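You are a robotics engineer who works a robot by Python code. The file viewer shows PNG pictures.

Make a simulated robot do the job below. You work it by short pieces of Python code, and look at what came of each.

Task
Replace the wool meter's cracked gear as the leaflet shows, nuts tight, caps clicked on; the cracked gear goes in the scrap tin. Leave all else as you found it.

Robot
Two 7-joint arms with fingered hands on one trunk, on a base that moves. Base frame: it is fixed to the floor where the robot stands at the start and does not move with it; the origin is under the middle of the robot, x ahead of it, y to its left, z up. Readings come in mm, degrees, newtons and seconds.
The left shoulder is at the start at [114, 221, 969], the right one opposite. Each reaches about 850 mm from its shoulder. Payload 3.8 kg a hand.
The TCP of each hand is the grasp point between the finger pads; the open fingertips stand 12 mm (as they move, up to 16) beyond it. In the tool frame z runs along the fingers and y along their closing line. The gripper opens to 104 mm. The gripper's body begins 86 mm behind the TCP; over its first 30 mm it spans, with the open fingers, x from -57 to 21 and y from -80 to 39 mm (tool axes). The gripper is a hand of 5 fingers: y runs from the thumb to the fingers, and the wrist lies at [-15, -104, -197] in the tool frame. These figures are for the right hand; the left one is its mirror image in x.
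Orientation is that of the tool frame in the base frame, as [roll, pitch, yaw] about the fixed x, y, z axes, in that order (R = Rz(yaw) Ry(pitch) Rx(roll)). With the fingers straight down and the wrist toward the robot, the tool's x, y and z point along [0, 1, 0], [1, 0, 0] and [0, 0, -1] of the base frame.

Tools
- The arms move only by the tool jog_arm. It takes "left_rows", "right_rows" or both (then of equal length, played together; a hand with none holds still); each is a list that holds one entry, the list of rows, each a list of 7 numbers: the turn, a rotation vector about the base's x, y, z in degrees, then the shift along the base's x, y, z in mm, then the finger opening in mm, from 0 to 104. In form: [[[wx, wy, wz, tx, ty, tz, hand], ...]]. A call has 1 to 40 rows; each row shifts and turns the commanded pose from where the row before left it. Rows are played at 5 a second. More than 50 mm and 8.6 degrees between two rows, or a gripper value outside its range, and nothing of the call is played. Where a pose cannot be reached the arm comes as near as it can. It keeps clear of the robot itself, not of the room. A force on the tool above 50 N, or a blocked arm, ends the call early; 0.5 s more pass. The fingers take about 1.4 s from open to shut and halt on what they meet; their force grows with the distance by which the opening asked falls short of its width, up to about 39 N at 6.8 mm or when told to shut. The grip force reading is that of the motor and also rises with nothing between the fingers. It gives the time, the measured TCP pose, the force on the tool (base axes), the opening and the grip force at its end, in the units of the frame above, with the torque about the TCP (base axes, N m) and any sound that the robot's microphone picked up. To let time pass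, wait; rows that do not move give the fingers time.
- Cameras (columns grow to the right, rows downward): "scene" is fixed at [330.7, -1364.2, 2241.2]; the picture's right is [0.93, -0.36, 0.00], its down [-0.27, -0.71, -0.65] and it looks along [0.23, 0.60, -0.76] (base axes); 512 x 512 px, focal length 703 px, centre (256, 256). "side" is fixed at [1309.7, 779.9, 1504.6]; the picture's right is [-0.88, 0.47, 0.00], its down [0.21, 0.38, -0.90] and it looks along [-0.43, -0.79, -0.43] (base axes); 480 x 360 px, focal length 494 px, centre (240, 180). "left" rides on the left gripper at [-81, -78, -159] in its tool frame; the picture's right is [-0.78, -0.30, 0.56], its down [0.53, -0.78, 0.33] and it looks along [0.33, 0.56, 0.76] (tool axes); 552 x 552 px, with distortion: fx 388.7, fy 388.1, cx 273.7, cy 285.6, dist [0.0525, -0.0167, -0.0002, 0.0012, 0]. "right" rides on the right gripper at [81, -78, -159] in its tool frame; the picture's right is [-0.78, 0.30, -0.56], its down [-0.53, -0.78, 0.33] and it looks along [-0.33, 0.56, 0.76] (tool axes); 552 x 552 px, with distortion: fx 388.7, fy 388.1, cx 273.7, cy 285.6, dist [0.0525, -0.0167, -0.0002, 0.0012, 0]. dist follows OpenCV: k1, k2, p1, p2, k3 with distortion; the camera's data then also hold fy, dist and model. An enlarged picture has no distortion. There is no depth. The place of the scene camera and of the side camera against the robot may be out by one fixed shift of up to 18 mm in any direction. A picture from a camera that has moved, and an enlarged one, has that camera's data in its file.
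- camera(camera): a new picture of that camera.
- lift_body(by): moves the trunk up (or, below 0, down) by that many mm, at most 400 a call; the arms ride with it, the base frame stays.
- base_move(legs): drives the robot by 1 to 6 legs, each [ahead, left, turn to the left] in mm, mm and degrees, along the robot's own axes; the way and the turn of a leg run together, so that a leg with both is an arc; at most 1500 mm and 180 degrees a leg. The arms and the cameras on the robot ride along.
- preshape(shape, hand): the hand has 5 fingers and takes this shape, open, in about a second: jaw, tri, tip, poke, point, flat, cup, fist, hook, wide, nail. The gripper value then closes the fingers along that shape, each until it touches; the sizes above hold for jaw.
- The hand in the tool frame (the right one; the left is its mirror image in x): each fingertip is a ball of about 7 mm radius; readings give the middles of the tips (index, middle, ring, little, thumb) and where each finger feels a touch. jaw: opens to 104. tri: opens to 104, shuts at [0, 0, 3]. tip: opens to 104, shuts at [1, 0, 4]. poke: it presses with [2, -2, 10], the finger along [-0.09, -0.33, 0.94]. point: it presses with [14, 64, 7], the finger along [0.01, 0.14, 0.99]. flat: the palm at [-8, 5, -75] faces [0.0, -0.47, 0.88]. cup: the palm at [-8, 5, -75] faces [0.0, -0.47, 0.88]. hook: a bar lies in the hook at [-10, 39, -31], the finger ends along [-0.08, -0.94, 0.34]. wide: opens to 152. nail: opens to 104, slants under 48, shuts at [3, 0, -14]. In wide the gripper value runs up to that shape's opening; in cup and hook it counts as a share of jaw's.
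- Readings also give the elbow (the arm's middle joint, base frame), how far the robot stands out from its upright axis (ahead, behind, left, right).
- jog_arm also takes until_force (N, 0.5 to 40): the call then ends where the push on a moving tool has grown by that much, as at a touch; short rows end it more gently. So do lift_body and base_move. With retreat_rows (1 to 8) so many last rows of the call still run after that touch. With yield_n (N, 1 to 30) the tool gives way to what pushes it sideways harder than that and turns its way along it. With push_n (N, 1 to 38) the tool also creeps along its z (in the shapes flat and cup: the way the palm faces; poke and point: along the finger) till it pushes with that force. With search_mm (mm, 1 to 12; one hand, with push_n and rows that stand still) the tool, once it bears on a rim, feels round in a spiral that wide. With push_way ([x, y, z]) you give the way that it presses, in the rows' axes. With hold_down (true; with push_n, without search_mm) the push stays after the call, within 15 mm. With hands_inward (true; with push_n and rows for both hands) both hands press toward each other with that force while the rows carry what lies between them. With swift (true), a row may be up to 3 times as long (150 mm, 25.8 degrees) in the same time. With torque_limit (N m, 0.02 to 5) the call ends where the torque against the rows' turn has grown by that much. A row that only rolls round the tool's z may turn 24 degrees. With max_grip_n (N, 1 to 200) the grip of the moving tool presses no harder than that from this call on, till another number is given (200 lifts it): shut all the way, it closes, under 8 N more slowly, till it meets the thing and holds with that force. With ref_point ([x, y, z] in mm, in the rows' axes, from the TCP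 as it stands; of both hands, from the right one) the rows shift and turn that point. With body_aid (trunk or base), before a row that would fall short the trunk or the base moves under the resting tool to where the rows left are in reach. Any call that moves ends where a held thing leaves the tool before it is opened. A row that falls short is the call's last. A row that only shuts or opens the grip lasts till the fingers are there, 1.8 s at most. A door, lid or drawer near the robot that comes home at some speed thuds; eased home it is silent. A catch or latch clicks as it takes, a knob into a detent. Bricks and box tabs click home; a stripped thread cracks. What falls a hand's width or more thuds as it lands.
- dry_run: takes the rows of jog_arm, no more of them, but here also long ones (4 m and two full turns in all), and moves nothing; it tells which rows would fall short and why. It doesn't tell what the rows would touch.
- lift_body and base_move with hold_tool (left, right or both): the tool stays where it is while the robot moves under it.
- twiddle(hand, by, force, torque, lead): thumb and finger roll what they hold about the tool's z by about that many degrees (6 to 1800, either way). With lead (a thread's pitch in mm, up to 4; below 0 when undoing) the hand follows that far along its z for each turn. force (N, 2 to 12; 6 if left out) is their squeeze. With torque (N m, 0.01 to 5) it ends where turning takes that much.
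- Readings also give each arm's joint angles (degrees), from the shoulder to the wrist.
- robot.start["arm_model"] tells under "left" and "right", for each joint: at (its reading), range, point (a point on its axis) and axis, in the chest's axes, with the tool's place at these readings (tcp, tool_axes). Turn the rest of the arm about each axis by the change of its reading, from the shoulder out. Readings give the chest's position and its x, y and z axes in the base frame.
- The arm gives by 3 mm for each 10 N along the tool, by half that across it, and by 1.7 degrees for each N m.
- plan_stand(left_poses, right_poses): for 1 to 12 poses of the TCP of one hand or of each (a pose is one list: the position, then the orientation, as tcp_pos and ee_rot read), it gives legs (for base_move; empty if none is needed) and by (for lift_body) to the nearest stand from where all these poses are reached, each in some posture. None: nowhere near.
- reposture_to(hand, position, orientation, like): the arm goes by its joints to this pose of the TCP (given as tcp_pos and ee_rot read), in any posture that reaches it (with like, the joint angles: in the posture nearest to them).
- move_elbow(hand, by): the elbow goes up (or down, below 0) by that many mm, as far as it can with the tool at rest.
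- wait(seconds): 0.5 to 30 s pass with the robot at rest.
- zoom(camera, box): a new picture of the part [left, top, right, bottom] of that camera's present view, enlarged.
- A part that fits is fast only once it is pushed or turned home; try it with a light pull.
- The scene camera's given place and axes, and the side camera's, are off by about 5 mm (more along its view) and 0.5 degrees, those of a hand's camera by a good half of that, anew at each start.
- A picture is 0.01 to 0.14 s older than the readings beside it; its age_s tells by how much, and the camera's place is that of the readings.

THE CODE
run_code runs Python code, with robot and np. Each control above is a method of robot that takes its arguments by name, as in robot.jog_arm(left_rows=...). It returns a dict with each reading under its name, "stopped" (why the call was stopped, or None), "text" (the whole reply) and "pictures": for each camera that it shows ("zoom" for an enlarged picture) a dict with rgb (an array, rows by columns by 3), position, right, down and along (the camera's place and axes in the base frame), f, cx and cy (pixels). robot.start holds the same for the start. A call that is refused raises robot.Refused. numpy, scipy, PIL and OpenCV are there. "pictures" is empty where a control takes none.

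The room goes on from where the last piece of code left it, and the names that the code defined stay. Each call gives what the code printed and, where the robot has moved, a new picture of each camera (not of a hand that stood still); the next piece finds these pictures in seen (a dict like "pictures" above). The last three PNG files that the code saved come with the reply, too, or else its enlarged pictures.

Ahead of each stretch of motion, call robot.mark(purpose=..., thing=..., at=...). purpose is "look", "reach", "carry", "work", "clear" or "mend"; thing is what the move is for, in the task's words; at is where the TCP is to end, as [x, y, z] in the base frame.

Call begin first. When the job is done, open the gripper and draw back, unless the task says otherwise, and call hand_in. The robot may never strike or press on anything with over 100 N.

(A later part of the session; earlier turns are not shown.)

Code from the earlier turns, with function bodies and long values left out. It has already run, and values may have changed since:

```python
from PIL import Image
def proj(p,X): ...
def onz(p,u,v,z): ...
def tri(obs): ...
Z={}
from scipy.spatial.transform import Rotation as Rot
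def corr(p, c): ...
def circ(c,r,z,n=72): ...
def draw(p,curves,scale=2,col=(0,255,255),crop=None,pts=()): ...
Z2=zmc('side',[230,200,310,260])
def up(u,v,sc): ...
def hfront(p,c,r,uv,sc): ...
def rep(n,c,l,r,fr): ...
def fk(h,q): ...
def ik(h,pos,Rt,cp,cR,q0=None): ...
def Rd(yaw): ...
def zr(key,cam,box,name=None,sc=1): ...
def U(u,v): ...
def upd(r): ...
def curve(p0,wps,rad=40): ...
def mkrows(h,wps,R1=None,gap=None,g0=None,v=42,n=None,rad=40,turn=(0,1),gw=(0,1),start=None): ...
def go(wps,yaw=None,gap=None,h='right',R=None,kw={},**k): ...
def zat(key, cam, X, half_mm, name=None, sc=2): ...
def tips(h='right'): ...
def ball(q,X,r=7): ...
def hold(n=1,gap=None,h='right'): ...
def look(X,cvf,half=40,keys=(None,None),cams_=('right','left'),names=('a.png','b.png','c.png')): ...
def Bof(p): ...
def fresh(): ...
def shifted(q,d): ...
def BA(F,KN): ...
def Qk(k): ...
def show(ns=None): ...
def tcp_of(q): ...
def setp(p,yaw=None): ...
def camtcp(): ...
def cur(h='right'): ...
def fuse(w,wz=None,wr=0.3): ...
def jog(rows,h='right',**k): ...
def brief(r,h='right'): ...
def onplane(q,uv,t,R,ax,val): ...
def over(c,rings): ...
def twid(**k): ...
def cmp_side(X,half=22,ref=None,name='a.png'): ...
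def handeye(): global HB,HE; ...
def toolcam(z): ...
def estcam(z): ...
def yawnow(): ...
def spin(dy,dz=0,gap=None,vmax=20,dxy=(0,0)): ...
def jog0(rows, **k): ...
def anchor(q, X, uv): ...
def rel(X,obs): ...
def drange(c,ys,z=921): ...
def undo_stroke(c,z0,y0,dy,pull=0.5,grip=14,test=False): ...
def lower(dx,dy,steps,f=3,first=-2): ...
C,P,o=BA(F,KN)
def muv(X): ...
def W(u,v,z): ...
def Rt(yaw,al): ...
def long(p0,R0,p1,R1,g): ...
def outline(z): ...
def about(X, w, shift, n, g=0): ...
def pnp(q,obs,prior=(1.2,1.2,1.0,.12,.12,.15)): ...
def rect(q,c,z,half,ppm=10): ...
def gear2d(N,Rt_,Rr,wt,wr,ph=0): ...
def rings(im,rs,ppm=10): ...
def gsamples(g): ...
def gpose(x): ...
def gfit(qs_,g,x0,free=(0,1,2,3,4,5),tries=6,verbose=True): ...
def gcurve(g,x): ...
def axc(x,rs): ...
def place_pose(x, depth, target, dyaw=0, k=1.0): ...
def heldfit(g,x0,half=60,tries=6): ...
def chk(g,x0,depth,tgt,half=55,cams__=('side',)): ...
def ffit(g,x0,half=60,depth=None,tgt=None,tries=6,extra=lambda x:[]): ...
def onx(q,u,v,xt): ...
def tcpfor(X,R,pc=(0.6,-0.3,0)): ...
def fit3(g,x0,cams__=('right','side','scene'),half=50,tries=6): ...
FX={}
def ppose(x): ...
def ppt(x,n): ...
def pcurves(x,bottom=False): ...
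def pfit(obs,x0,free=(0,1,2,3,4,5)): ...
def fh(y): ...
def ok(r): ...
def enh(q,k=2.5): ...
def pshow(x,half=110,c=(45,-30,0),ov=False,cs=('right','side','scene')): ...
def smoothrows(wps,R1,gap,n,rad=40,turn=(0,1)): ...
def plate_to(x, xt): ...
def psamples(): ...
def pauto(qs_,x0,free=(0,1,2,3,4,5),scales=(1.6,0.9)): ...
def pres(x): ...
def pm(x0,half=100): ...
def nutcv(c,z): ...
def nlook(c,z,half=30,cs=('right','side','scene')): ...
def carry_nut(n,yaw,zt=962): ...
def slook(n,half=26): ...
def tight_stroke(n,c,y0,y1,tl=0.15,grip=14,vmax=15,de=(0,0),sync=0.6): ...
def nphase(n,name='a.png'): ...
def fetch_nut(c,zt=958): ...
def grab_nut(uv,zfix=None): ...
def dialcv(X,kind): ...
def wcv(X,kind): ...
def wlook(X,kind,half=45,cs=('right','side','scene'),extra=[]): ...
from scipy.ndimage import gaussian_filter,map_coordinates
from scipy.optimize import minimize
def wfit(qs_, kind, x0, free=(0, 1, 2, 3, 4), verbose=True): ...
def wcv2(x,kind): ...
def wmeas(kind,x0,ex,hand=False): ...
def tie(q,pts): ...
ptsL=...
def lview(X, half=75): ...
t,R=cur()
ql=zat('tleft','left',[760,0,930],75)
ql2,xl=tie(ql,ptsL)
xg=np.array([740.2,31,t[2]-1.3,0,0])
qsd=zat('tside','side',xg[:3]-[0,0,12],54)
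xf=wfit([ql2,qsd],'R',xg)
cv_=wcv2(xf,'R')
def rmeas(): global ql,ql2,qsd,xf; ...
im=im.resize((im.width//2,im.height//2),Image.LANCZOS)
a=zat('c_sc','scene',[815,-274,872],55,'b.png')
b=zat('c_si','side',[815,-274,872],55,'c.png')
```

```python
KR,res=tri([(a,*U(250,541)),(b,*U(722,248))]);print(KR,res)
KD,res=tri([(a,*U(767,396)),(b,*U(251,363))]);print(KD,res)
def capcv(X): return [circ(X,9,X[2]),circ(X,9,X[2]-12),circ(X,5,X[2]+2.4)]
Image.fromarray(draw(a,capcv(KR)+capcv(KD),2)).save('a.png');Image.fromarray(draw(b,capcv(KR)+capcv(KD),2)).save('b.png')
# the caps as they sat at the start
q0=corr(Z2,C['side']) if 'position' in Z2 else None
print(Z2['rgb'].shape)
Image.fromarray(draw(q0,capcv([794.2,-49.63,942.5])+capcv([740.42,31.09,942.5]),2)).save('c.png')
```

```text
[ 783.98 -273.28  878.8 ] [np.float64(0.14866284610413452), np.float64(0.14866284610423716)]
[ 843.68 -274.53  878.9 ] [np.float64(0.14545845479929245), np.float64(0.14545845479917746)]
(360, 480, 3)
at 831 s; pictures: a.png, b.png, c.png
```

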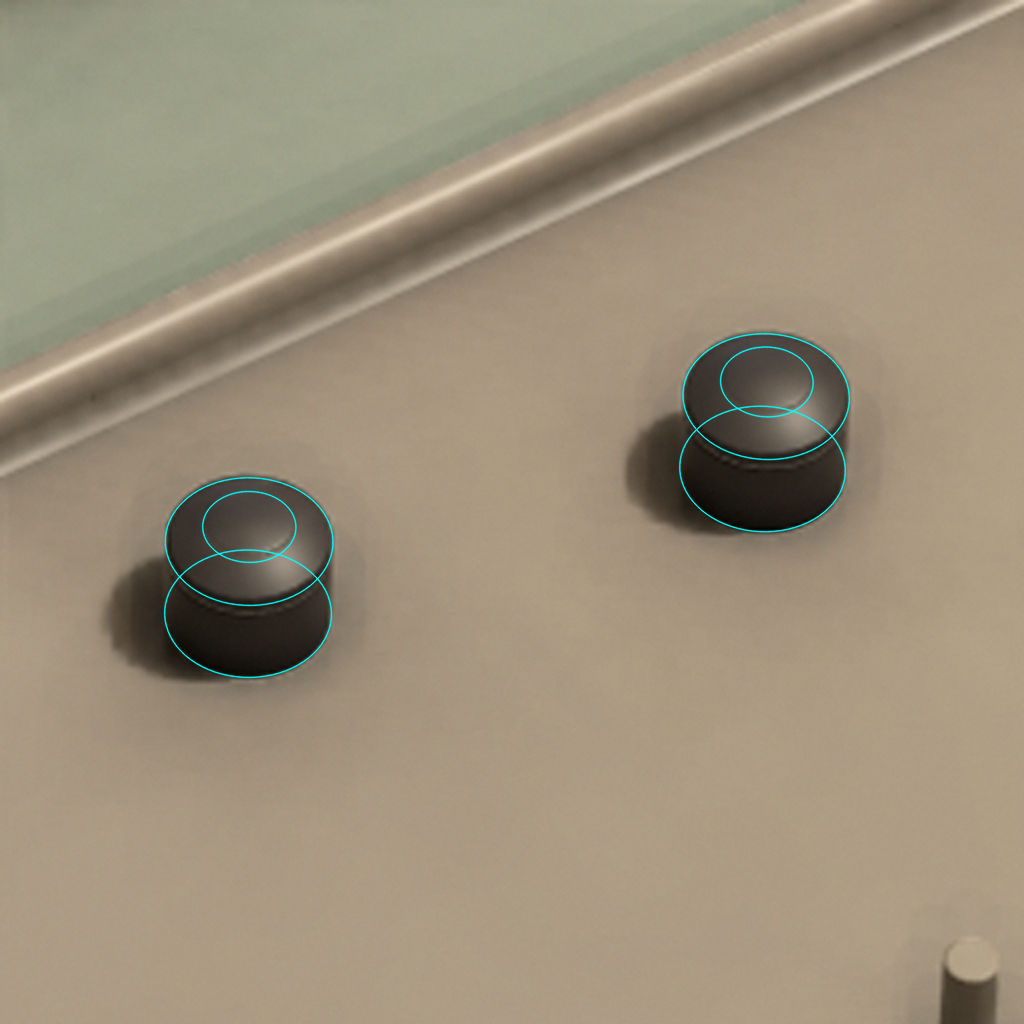

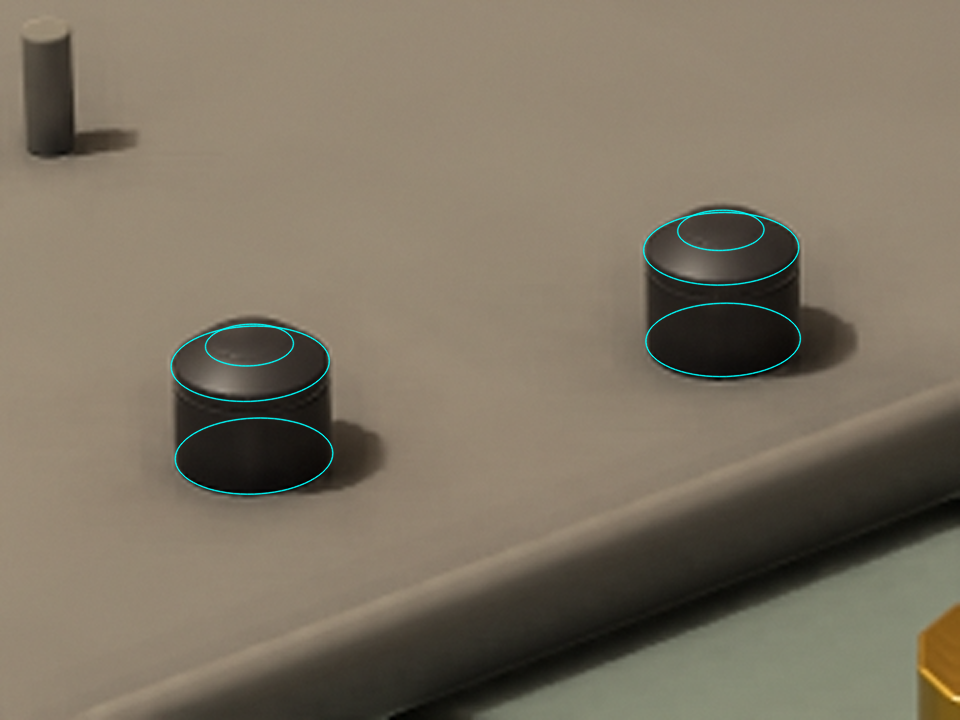

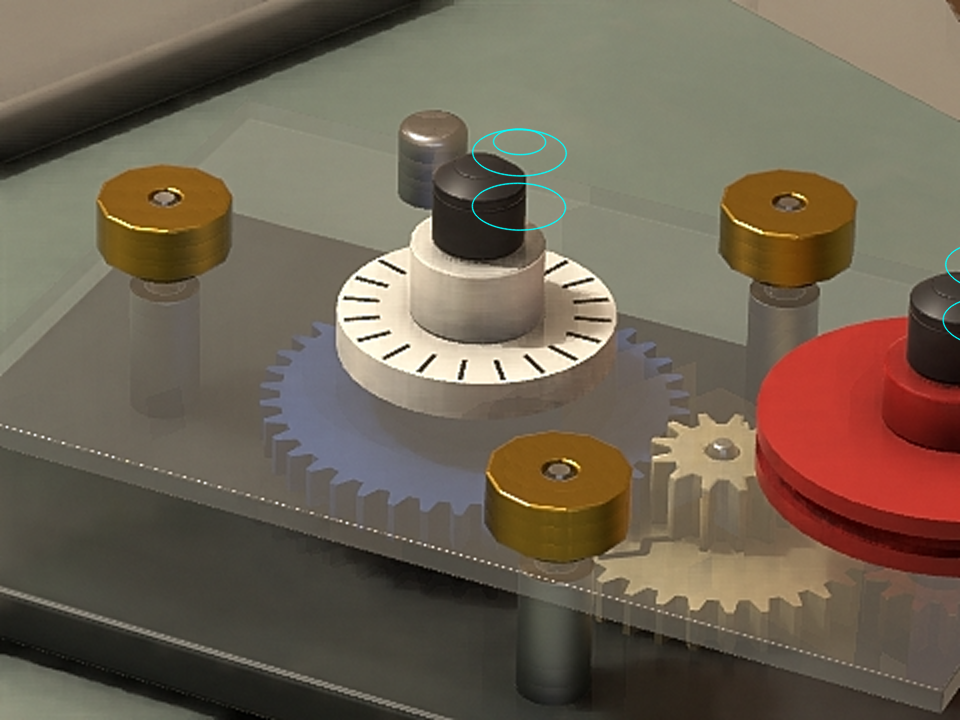

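```python
def klook(X,half=26,cs=('right','side'),extra=[]):
    out=[]
    for cam,nm in zip(cs,('a.png','b.png','c.png')):
        q=zat('t'+cam,cam,[X[0],X[1],X[2]-5],half if cam=='right' else half*1.4)
        if cam=='right': q=estcam(Z['tright'])
        Image.fromarray(draw(q,capcv(X)+extra,2)).save(nm);out.append(q)
    return out
p,_=cur();robot.mark(purpose='clear',thing='red wheel',at=[p[0],p[1],968])
r=jog0(hold(1,34))
if r['stopped']: r=jog0(hold(1,34))
fuse(0.7,0.7,0.7);p,_=cur()
K=np.array([783.7,-273.6,878.3])
T=tcpfor([K[0],K[1],895],Rd(99),(0.4,-1.2,0))
robot.mark(purpose='reach',thing='first black cap',at=[T[0],T[1],879.3])
r=go([[p[0],p[1],975],[T[0],T[1],968],T],99,28,rad=18,gw=(0.2,0.8))
qs=klook(K)
q=zat('t2','side',[767,-10,920],70,'c.png')
```

```text
t 832.9 | pos [741.3, 30.9, 932.0] rot [178.6, 0.6, 98.8] F [0.9, -0.8, 3.8] T [0.04, 0.14, -0.05] gap 39.3 grip 0.0 tips [[-0.8, 24.9, 3.7], [-0.8, -28.3, 3.0]]
    right_mean force: [0.88, 0.39, 2.75]
    right_touch: [-, -, -, -, [3.0, -32.6, 12.1]]
   est [740.71  30.98 930.62] meas [740.99  30.99 931.06] rot [178.54   0.54  98.85]
t 835.9 | pos [786.5, -273.8, 895.5] rot [179.5, 0.0, 99.2] F [-0.8, 0.2, -0.6] T [0.01, 0.01, -0.01] gap 26.0 grip 0.1 tips [[0.2, 20.9, 4.1], [0.1, -21.9, 2.8]]
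   est [ 785.15 -273.68  895.05] meas [ 785.76 -273.31  895.19] rot [179.85  -0.    99.06]
at 836 s; pictures: scene, right, side, a.png, b.png, c.png
```

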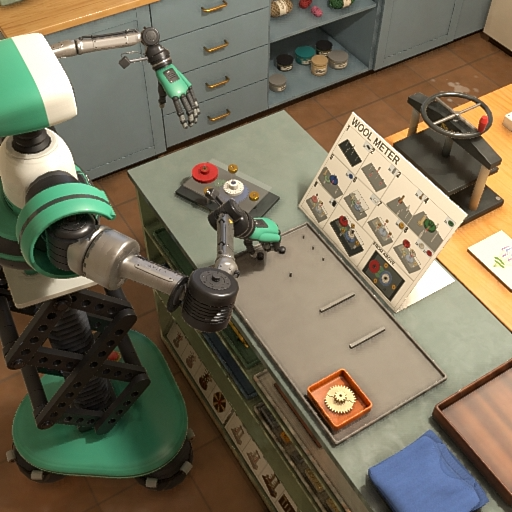

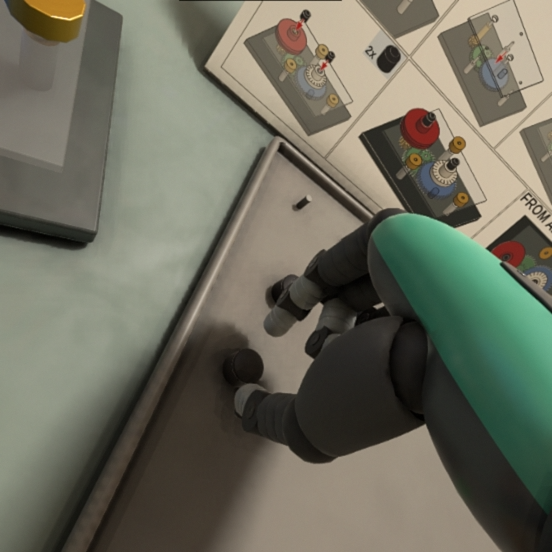

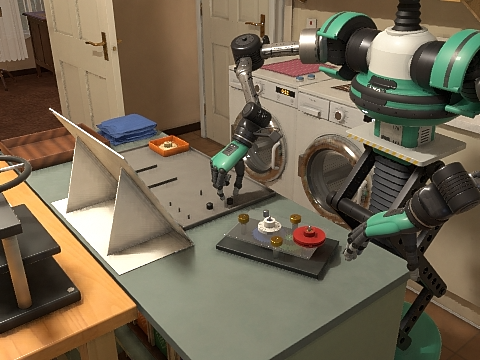

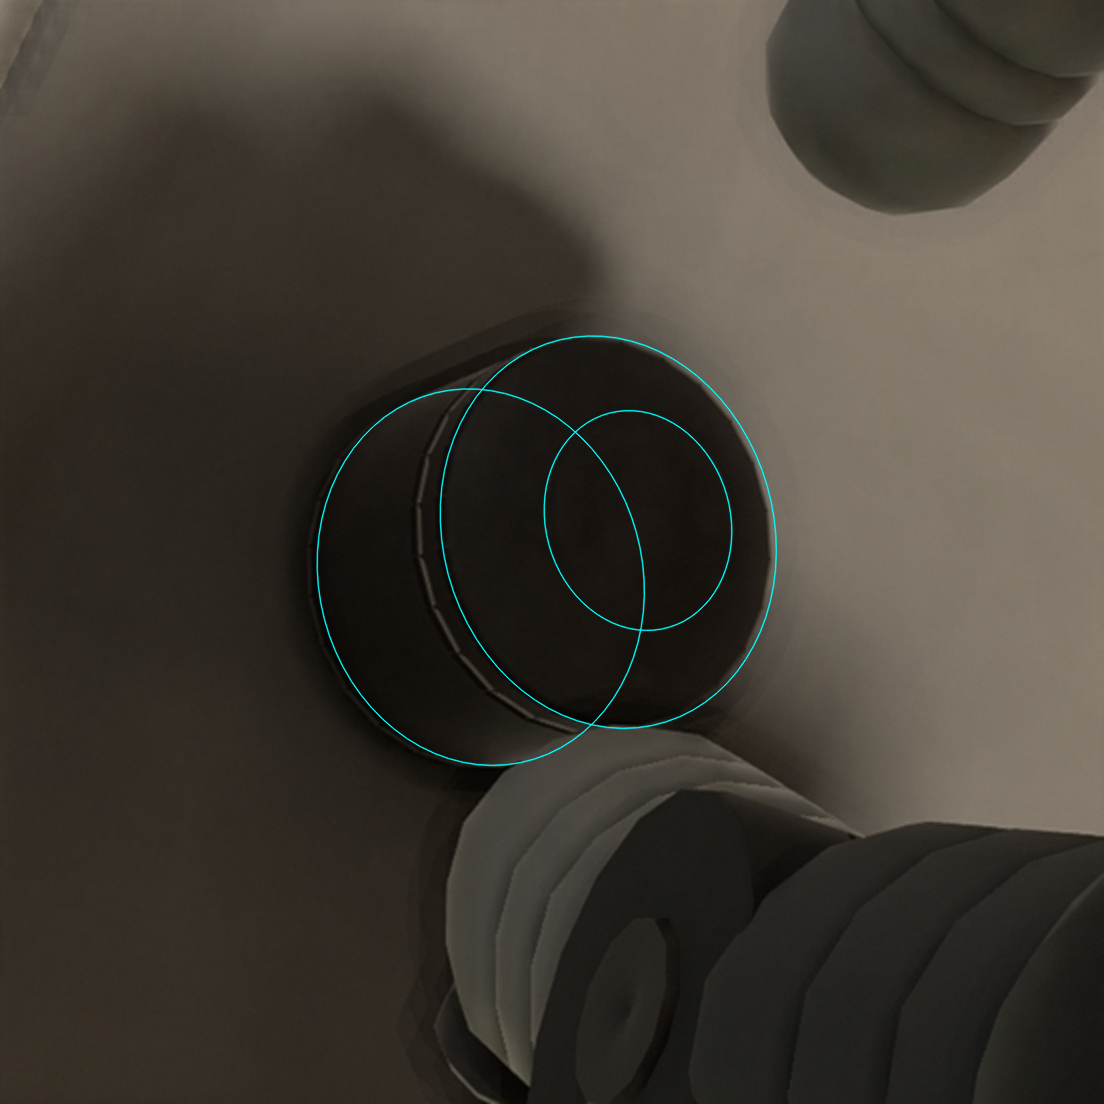

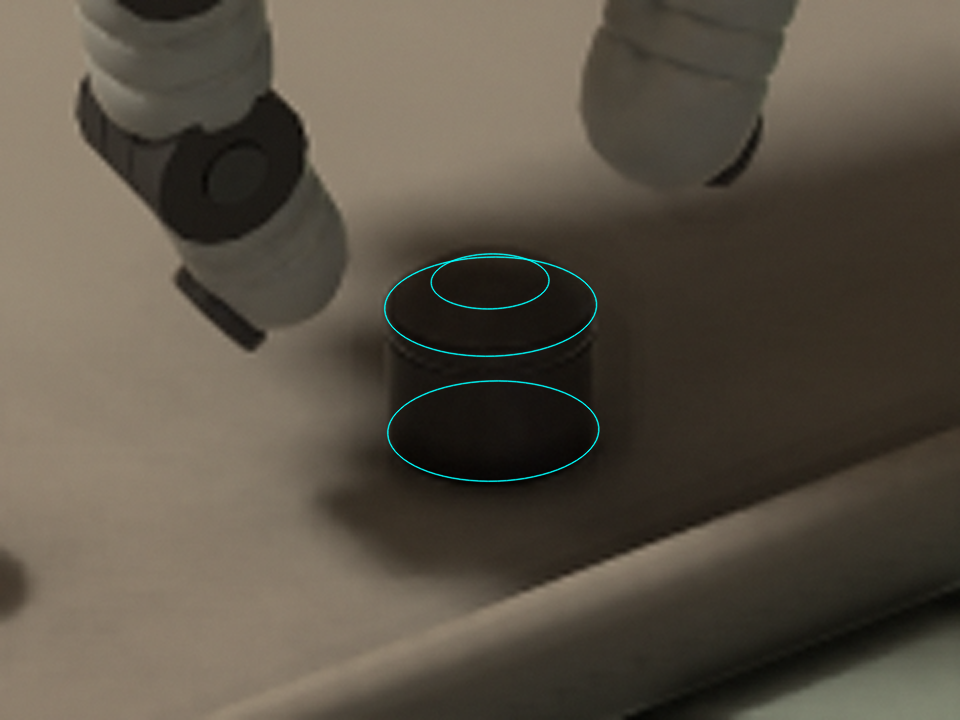

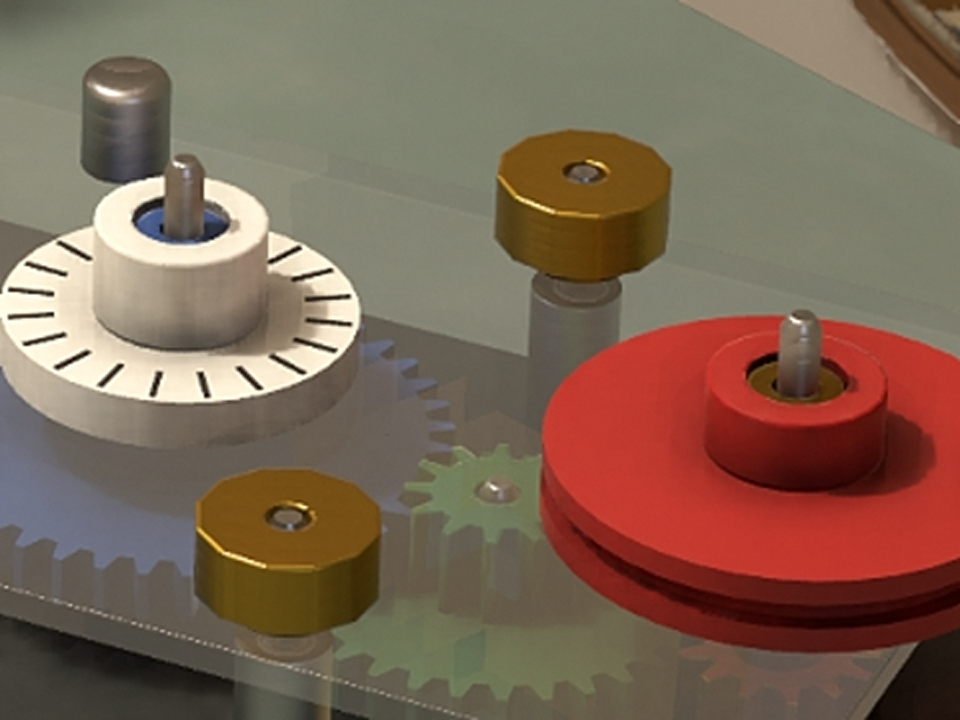

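```python
qr=estcam(Z['tright']);X=onz(qr,*U(606,533),878.3);t,R=cur();print(X,R.T@(X-t))
T=tcpfor([X[0],X[1],878.8],R,(0.4,-1.2,0))
r=go([T],R=Rd(99),gap=28,v=6,kw=dict(until_force=3))
if ok(r): r=jog(hold(1,0),max_grip_n=18)
qs=klook(X)
```

```text
[ 783.34 -273.46  878.3 ] [ 0.51 -1.79 16.74]
t 837.4 | pos [783.9, -274.6, 879.3] rot [-179.9, -0.2, 99.2] F [0.1, 0.3, 0.3] T [-0.01, 0.01, 0.02] gap 26.0 grip 0.1 tips [[0.2, 20.9, 4.1], [0.1, -21.9, 2.8]]
   est [ 784.54 -273.76  878.95] meas [ 784.4  -274.04  879.38] rot [-179.97   -0.06   99.06]
t 838.9 | pos [784.0, -274.5, 879.0] rot [-179.9, -0.2, 99.2] F [-0.8, -1.0, 0.2] T [-0.01, 0.01, -0.01] gap 9.4 grip 18.5 tips [[0.8, 11.8, 3.5], [-1.0, -12.3, 3.6]]
    right_mean force: [0.0, -0.02, 0.59]
    right_touch: [[0.7, 7.7, 3.2], -, -, -, [-0.1, -8.5, 2.8]]
   est [ 784.53 -273.81  878.98] meas [ 784.48 -273.95  879.07] rot [-179.95   -0.1    99.1 ]
at 839 s; pictures: scene, right, side, a.png, b.png
```

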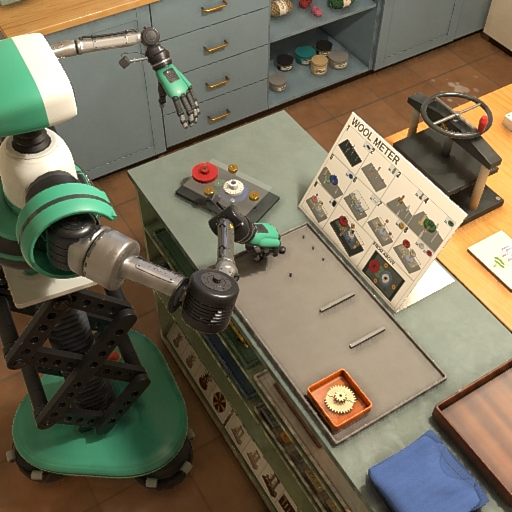

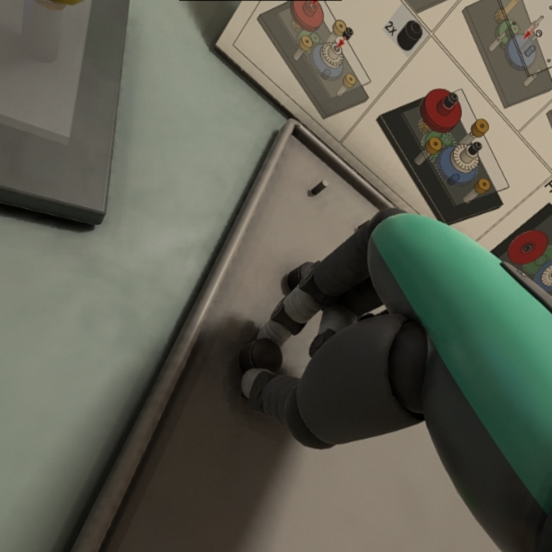

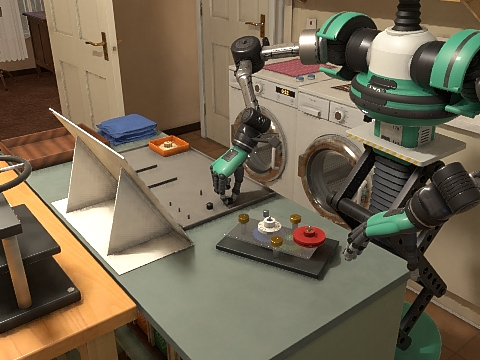

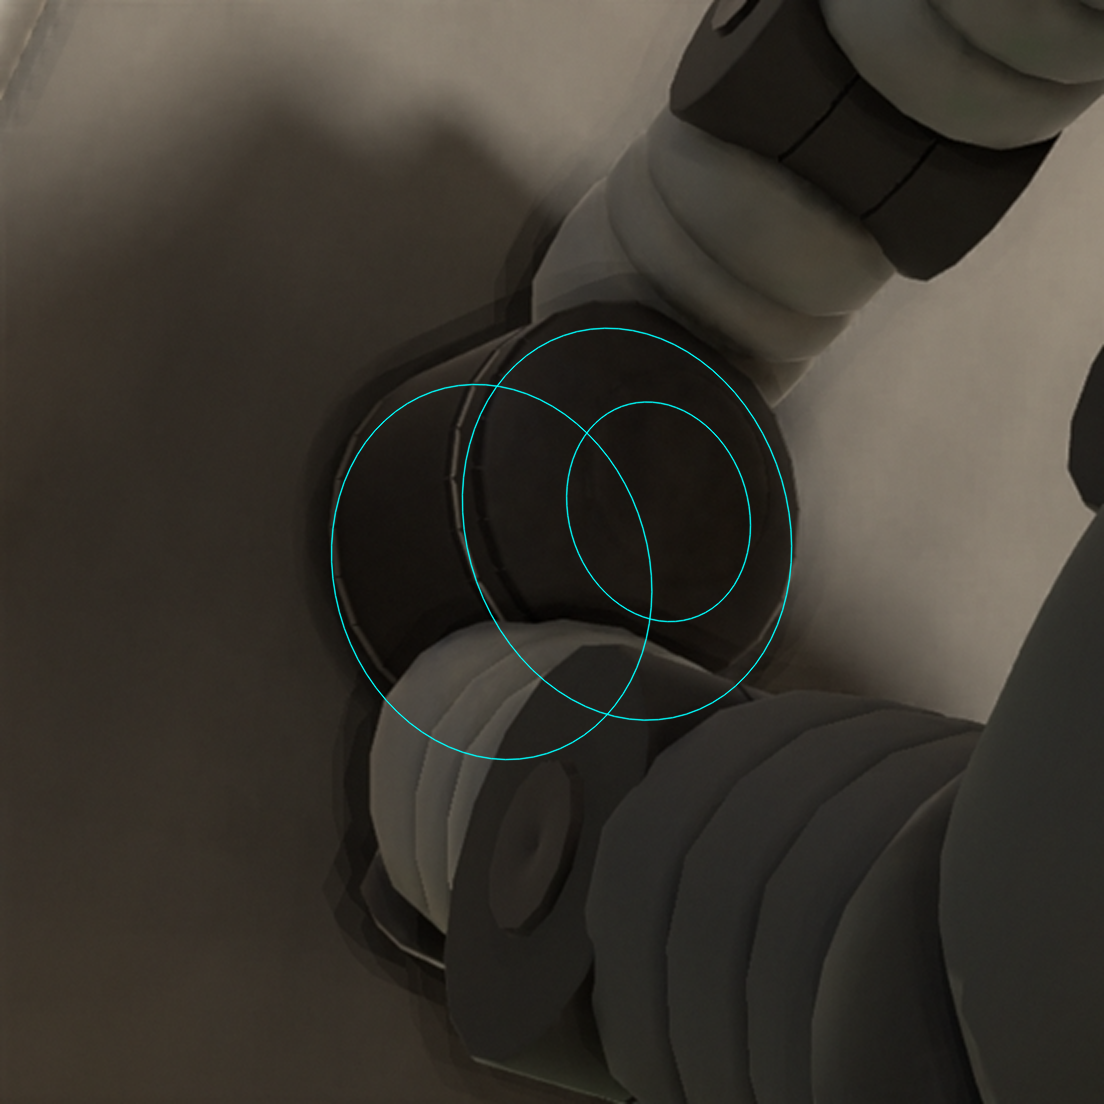

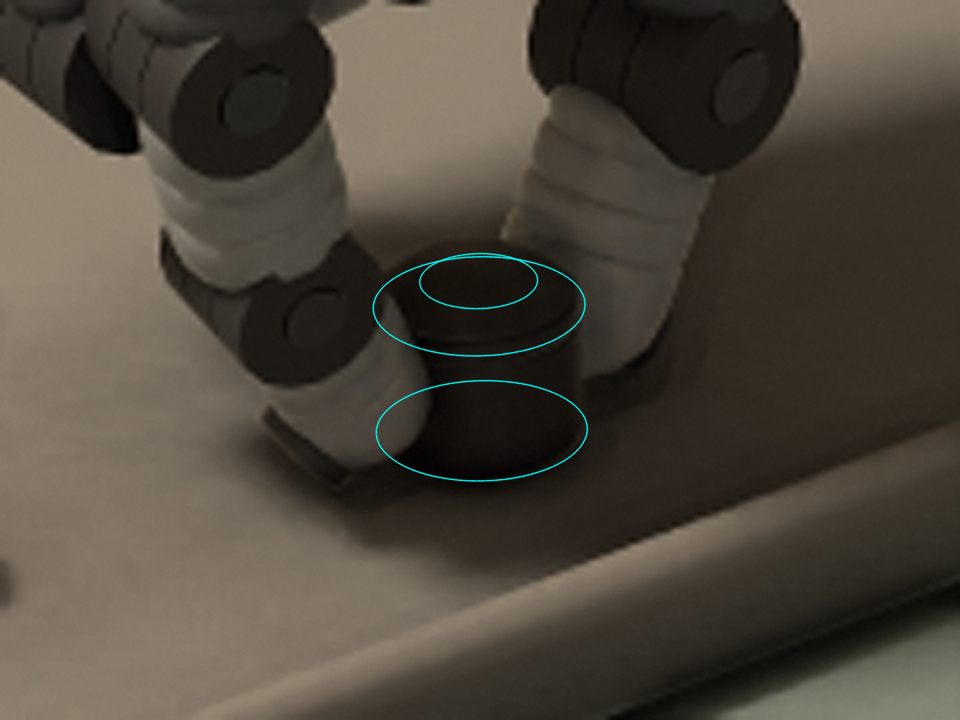

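```python
X2=onz(estcam(Z['tright']),*U(635,500),878.5);t,R=cur();KT=R.T@(X2-t);print(KT)
R1=Rd(99);T=tcpfor([740.03,30.3,956.3],R1,(KT[0],KT[1],0));p,_=cur()
robot.mark(purpose='carry',thing="first black cap onto the red wheel's pin",at=[T[0],T[1],943])
r=jog([[0,0,0,0,0,dz,0] for dz in (2,4,6)],until_force=6)
if ok(r):
    r=go([[p[0],p[1],976],[T[0],T[1],976],T],R=R1,gap=0,rad=18,v=38)
t,R=cur();Xh=t+R@KT
exK=[circ(FX['pinR'],1.7,940.8),circ(FX['pinR'],3,938),circ(FX['pinR'],3,930)]
qs=klook(Xh+[0.3,0.4,0.4],cs=('right','side'),extra=exK)
ql=zat('tleft','left',[760,0,930],75);Image.fromarray(draw(ql,[],2)).save('c.png')
```

```text
[ 0.77 -0.21  0.48]
t 840.0 | pos [783.2, -275.4, 890.8] rot [-179.9, -0.2, 99.2] F [0.1, -0.8, -1.0] T [0.0, 0.02, 0.0] gap 9.3 grip 17.9 tips [[0.8, 11.8, 3.5], [0.2, -12.7, 3.5]]
    right_touch: [[0.7, 9.2, 4.0], -, -, -, [-0.2, -7.4, 1.8]]
   est [ 784.24 -274.12  890.93] meas [ 783.38 -275.05  890.77] rot [-179.93   -0.13   99.13]
t 843.2 | pos [741.5, 29.4, 955.0] rot [179.8, 0.1, 99.1] F [-0.3, 0.1, -0.5] T [-0.03, 0.04, 0.01] gap 9.5 grip 18.5 tips [[0.8, 11.8, 3.5], [2.0, -13.1, 2.6]]
    right_touch: [[0.8, 8.9, 3.6], -, -, -, [1.1, -7.9, 3.0]]
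   est [740.71  29.72 955.87] meas [741.77  30.14 954.57] rot [179.94   0.03  99.03]
at 843 s; pictures: scene, right, side, a.png, b.png, c.png
```

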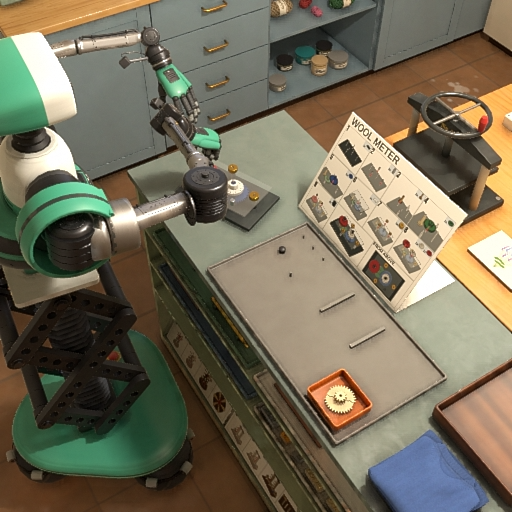

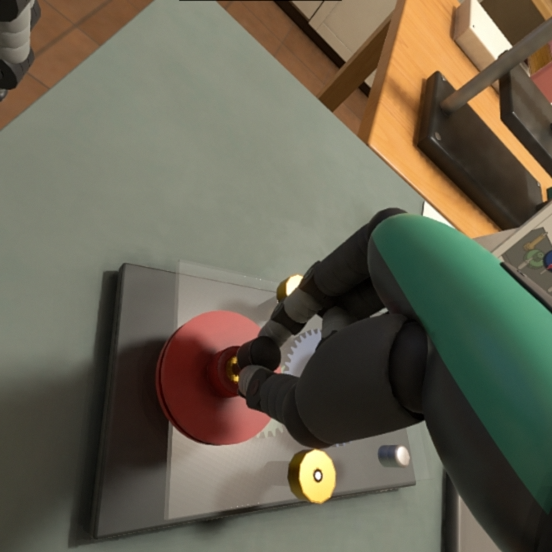

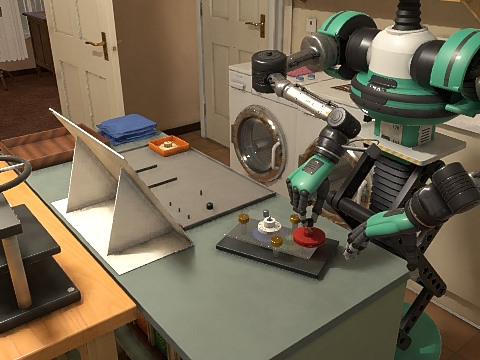

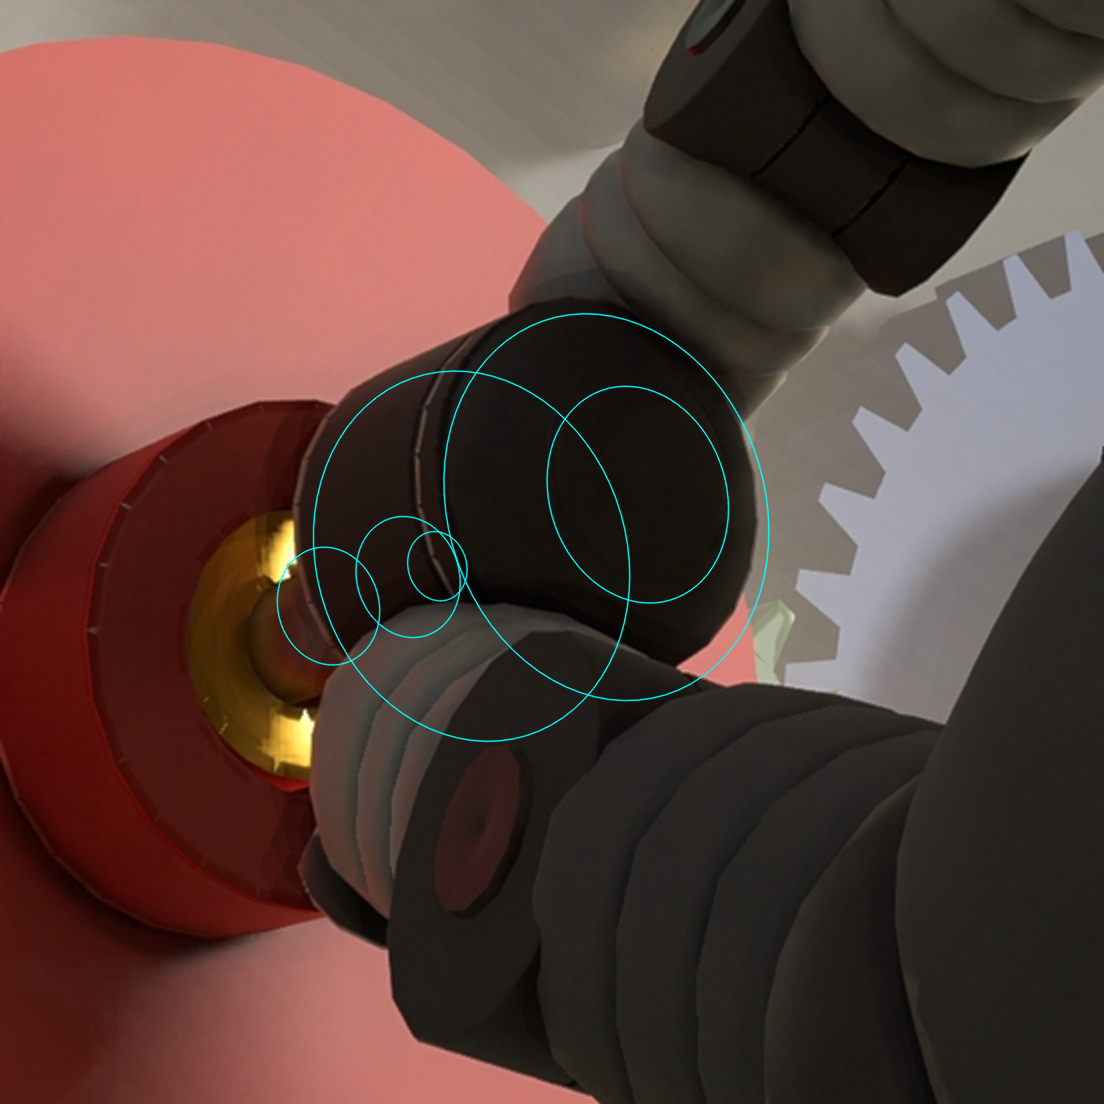

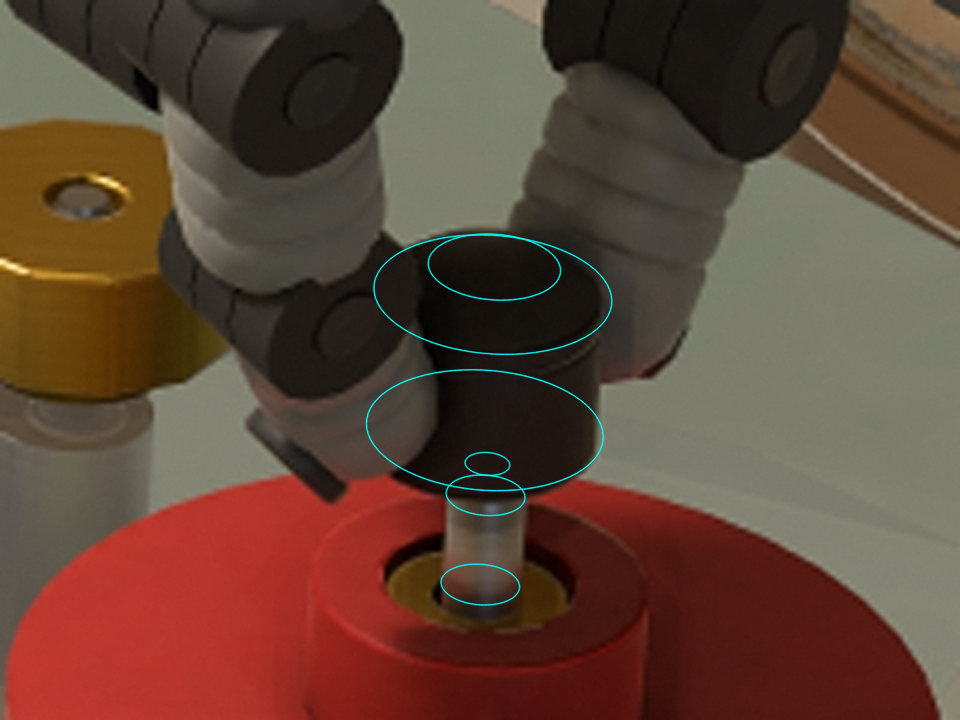

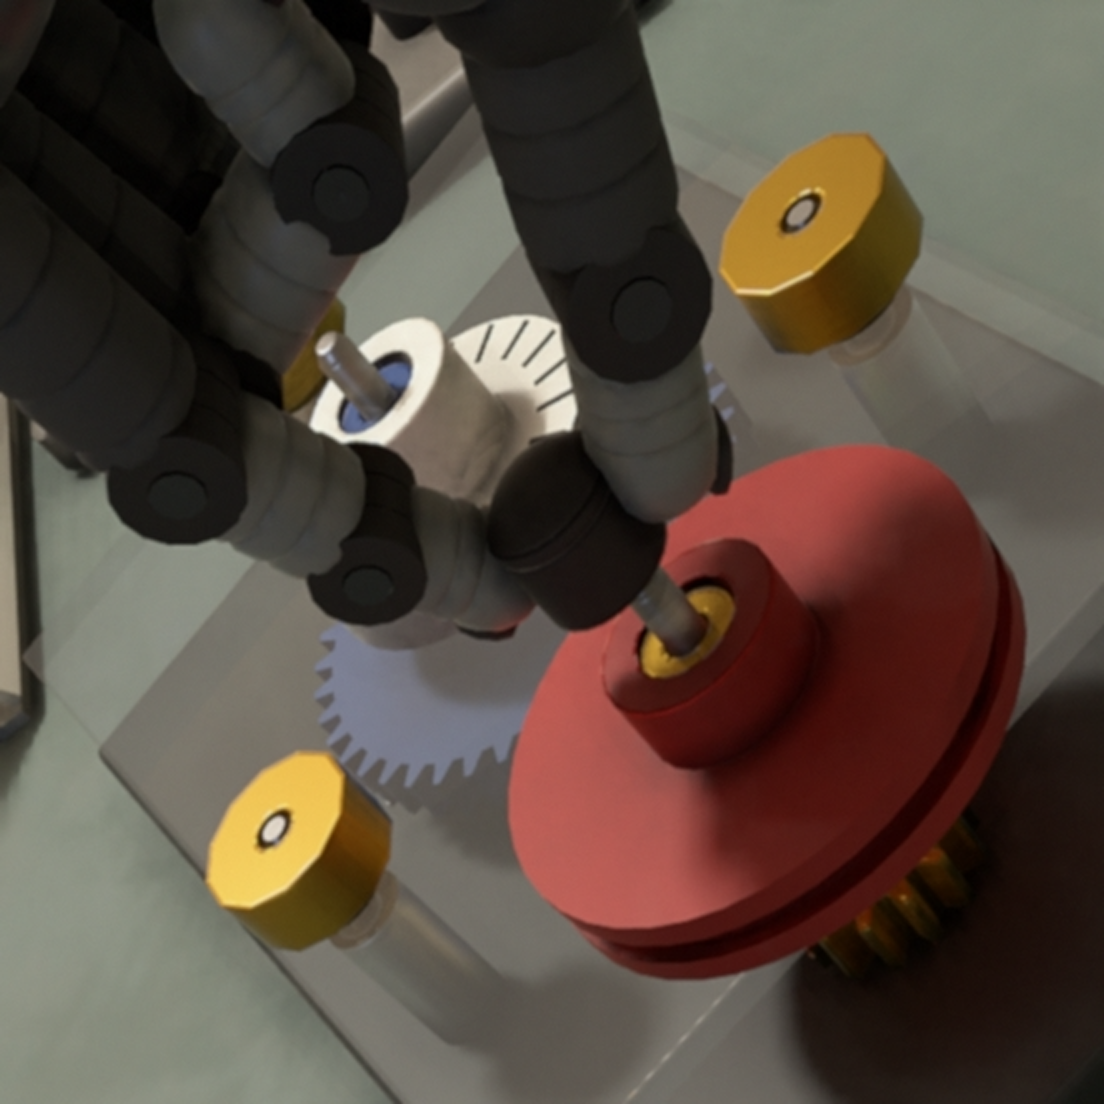

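```python
def kcv(x):
    R=Rot.from_rotvec([x[3],x[4],0],degrees=True).as_matrix()
    return [x[:3]+c@R.T for c in [circ([0,0],9,0),circ([0,0],9,-2),circ([0,0],9,-12),circ([0,0],5,2.9)]]
def kfit(qs_,x0,free=(0,1,2,3,4)):
    x0=np.array(x0,float);free=list(free)
    def mk(eps):
        out=[]
        for q in qs_:
            ppm=q['f']/np.linalg.norm(x0[:3]-q['position']);im=np.log(q['rgb'].astype(float)+12)
            out.append([gaussian_filter(im[...,c],max(0.6,eps*ppm*0.6)) for c in range(3)])
        return out
    prof=[(9,-12),(9,-9),(9,-6),(9,-3),(9,0),(5,2.9),(2,3.7)]
    a=np.linspace(0,2*np.pi,90,endpoint=False)
    Pm=np.concatenate([np.c_[r*np.cos(a),r*np.sin(a),np.full(90,z)] for r,z in prof])
    from scipy.spatial import ConvexHull
    def sil(q,x,n=120):
        R=Rot.from_rotvec([x[3],x[4],0],degrees=True).as_matrix();uv=proj(q,x[:3]+Pm@R.T);h=uv[ConvexHull(uv).vertices];h=np.vstack([h,h[:1]])
        s=np.r_[0,np.cumsum(np.linalg.norm(np.diff(h,axis=0),axis=1))];ss=np.linspace(0,s[-1],n,endpoint=False)
        p=np.c_[np.interp(ss,s,h[:,0]),np.interp(ss,s,h[:,1])];d=np.roll(p,-1,0)-np.roll(p,1,0);d/=np.linalg.norm(d,axis=1)[:,None]
        return p,np.c_[d[:,1],-d[:,0]]
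    def score(x,eps,ims):
        tot=0
        for q,im in zip(qs_,ims):
            ppm=q['f']/np.linalg.norm(x0[:3]-q['position']);p,N=sil(q,x,240);v=[]
            for sg in(-1,1):
                uv=p+sg*eps*ppm*N;v.append(np.stack([map_coordinates(c,[uv[:,1],uv[:,0]],order=1,mode='nearest') for c in im],1))
            d=(v[1]-v[0]).mean(1);tot+=np.tanh(np.maximum(d,0)/0.6).mean()
        return tot
    x=x0.copy();sc=np.array([1,1,1,4,4])
    for e in(0.6,0.3):
        I=mk(e)
        def f(y): z=x.copy();z[free]+=y*sc[free];return -score(z,e,I)+2e-4*(z[3]**2+z[4]**2)
        n=len(free);o=minimize(f,np.zeros(n),method='Nelder-Mead',options={'initial_simplex':np.vstack([np.zeros(n),np.eye(n)*e]),'xatol':0.01,'fatol':1e-4,'maxfev':600})
        x[free]+=o.x*sc[free]
    R=Rot.from_rotvec([x[3],x[4],0],degrees=True).as_matrix()
    print('fit',x,'bottom',x[:3]-12*R[:,2],'score %.2f'%-o.fun)
    return x
ptsL2=[([725.14,-45.22,921.7],(801,213)),([816.46,15.35,921.7],(274,829)),([794.2,-49.63,941.1],(327,342)),([831.92,-106.19,921.9],(245,310))][:3]
ql2,xl=tie(ql,ptsL2)
qsd=qs[1]
xk=kfit([ql2,qsd],[741,30.5,955.2,0,0])
def crop(im,q,X,h,sc):
    u,v=((proj(q,X)[0]+0.5)*sc).astype(int);return im[max(0,v-h):v+h,max(0,u-h):u+h]
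Image.fromarray(crop(draw(ql2,kcv(xk)+exK,6),ql2,xk[:3]-[0,0,12],520,6)).save('a.png');Image.fromarray(draw(qsd,kcv(xk)+exK,2)).save('b.png')
xh=kfit([qs[0]],[*Xh,0,0],free=(0,1,3,4));Image.fromarray(draw(qs[0],kcv(xh),2)).save('c.png')
```

```text
tie [-2.12 -0.07 -3.43 -0.13 -0.45  0.43] [ 0.3   0.21  0.36 -0.24 -0.66  0.02]
fit [742.13  31.78 955.9   -4.04   3.03] bottom [741.5   30.94 943.95] score 1.00
fit [741.11  31.77 955.39  -1.58  -0.01] bottom [741.11  31.44 943.39] score 0.55
at 843 s; pictures: a.png, b.png, c.png
```

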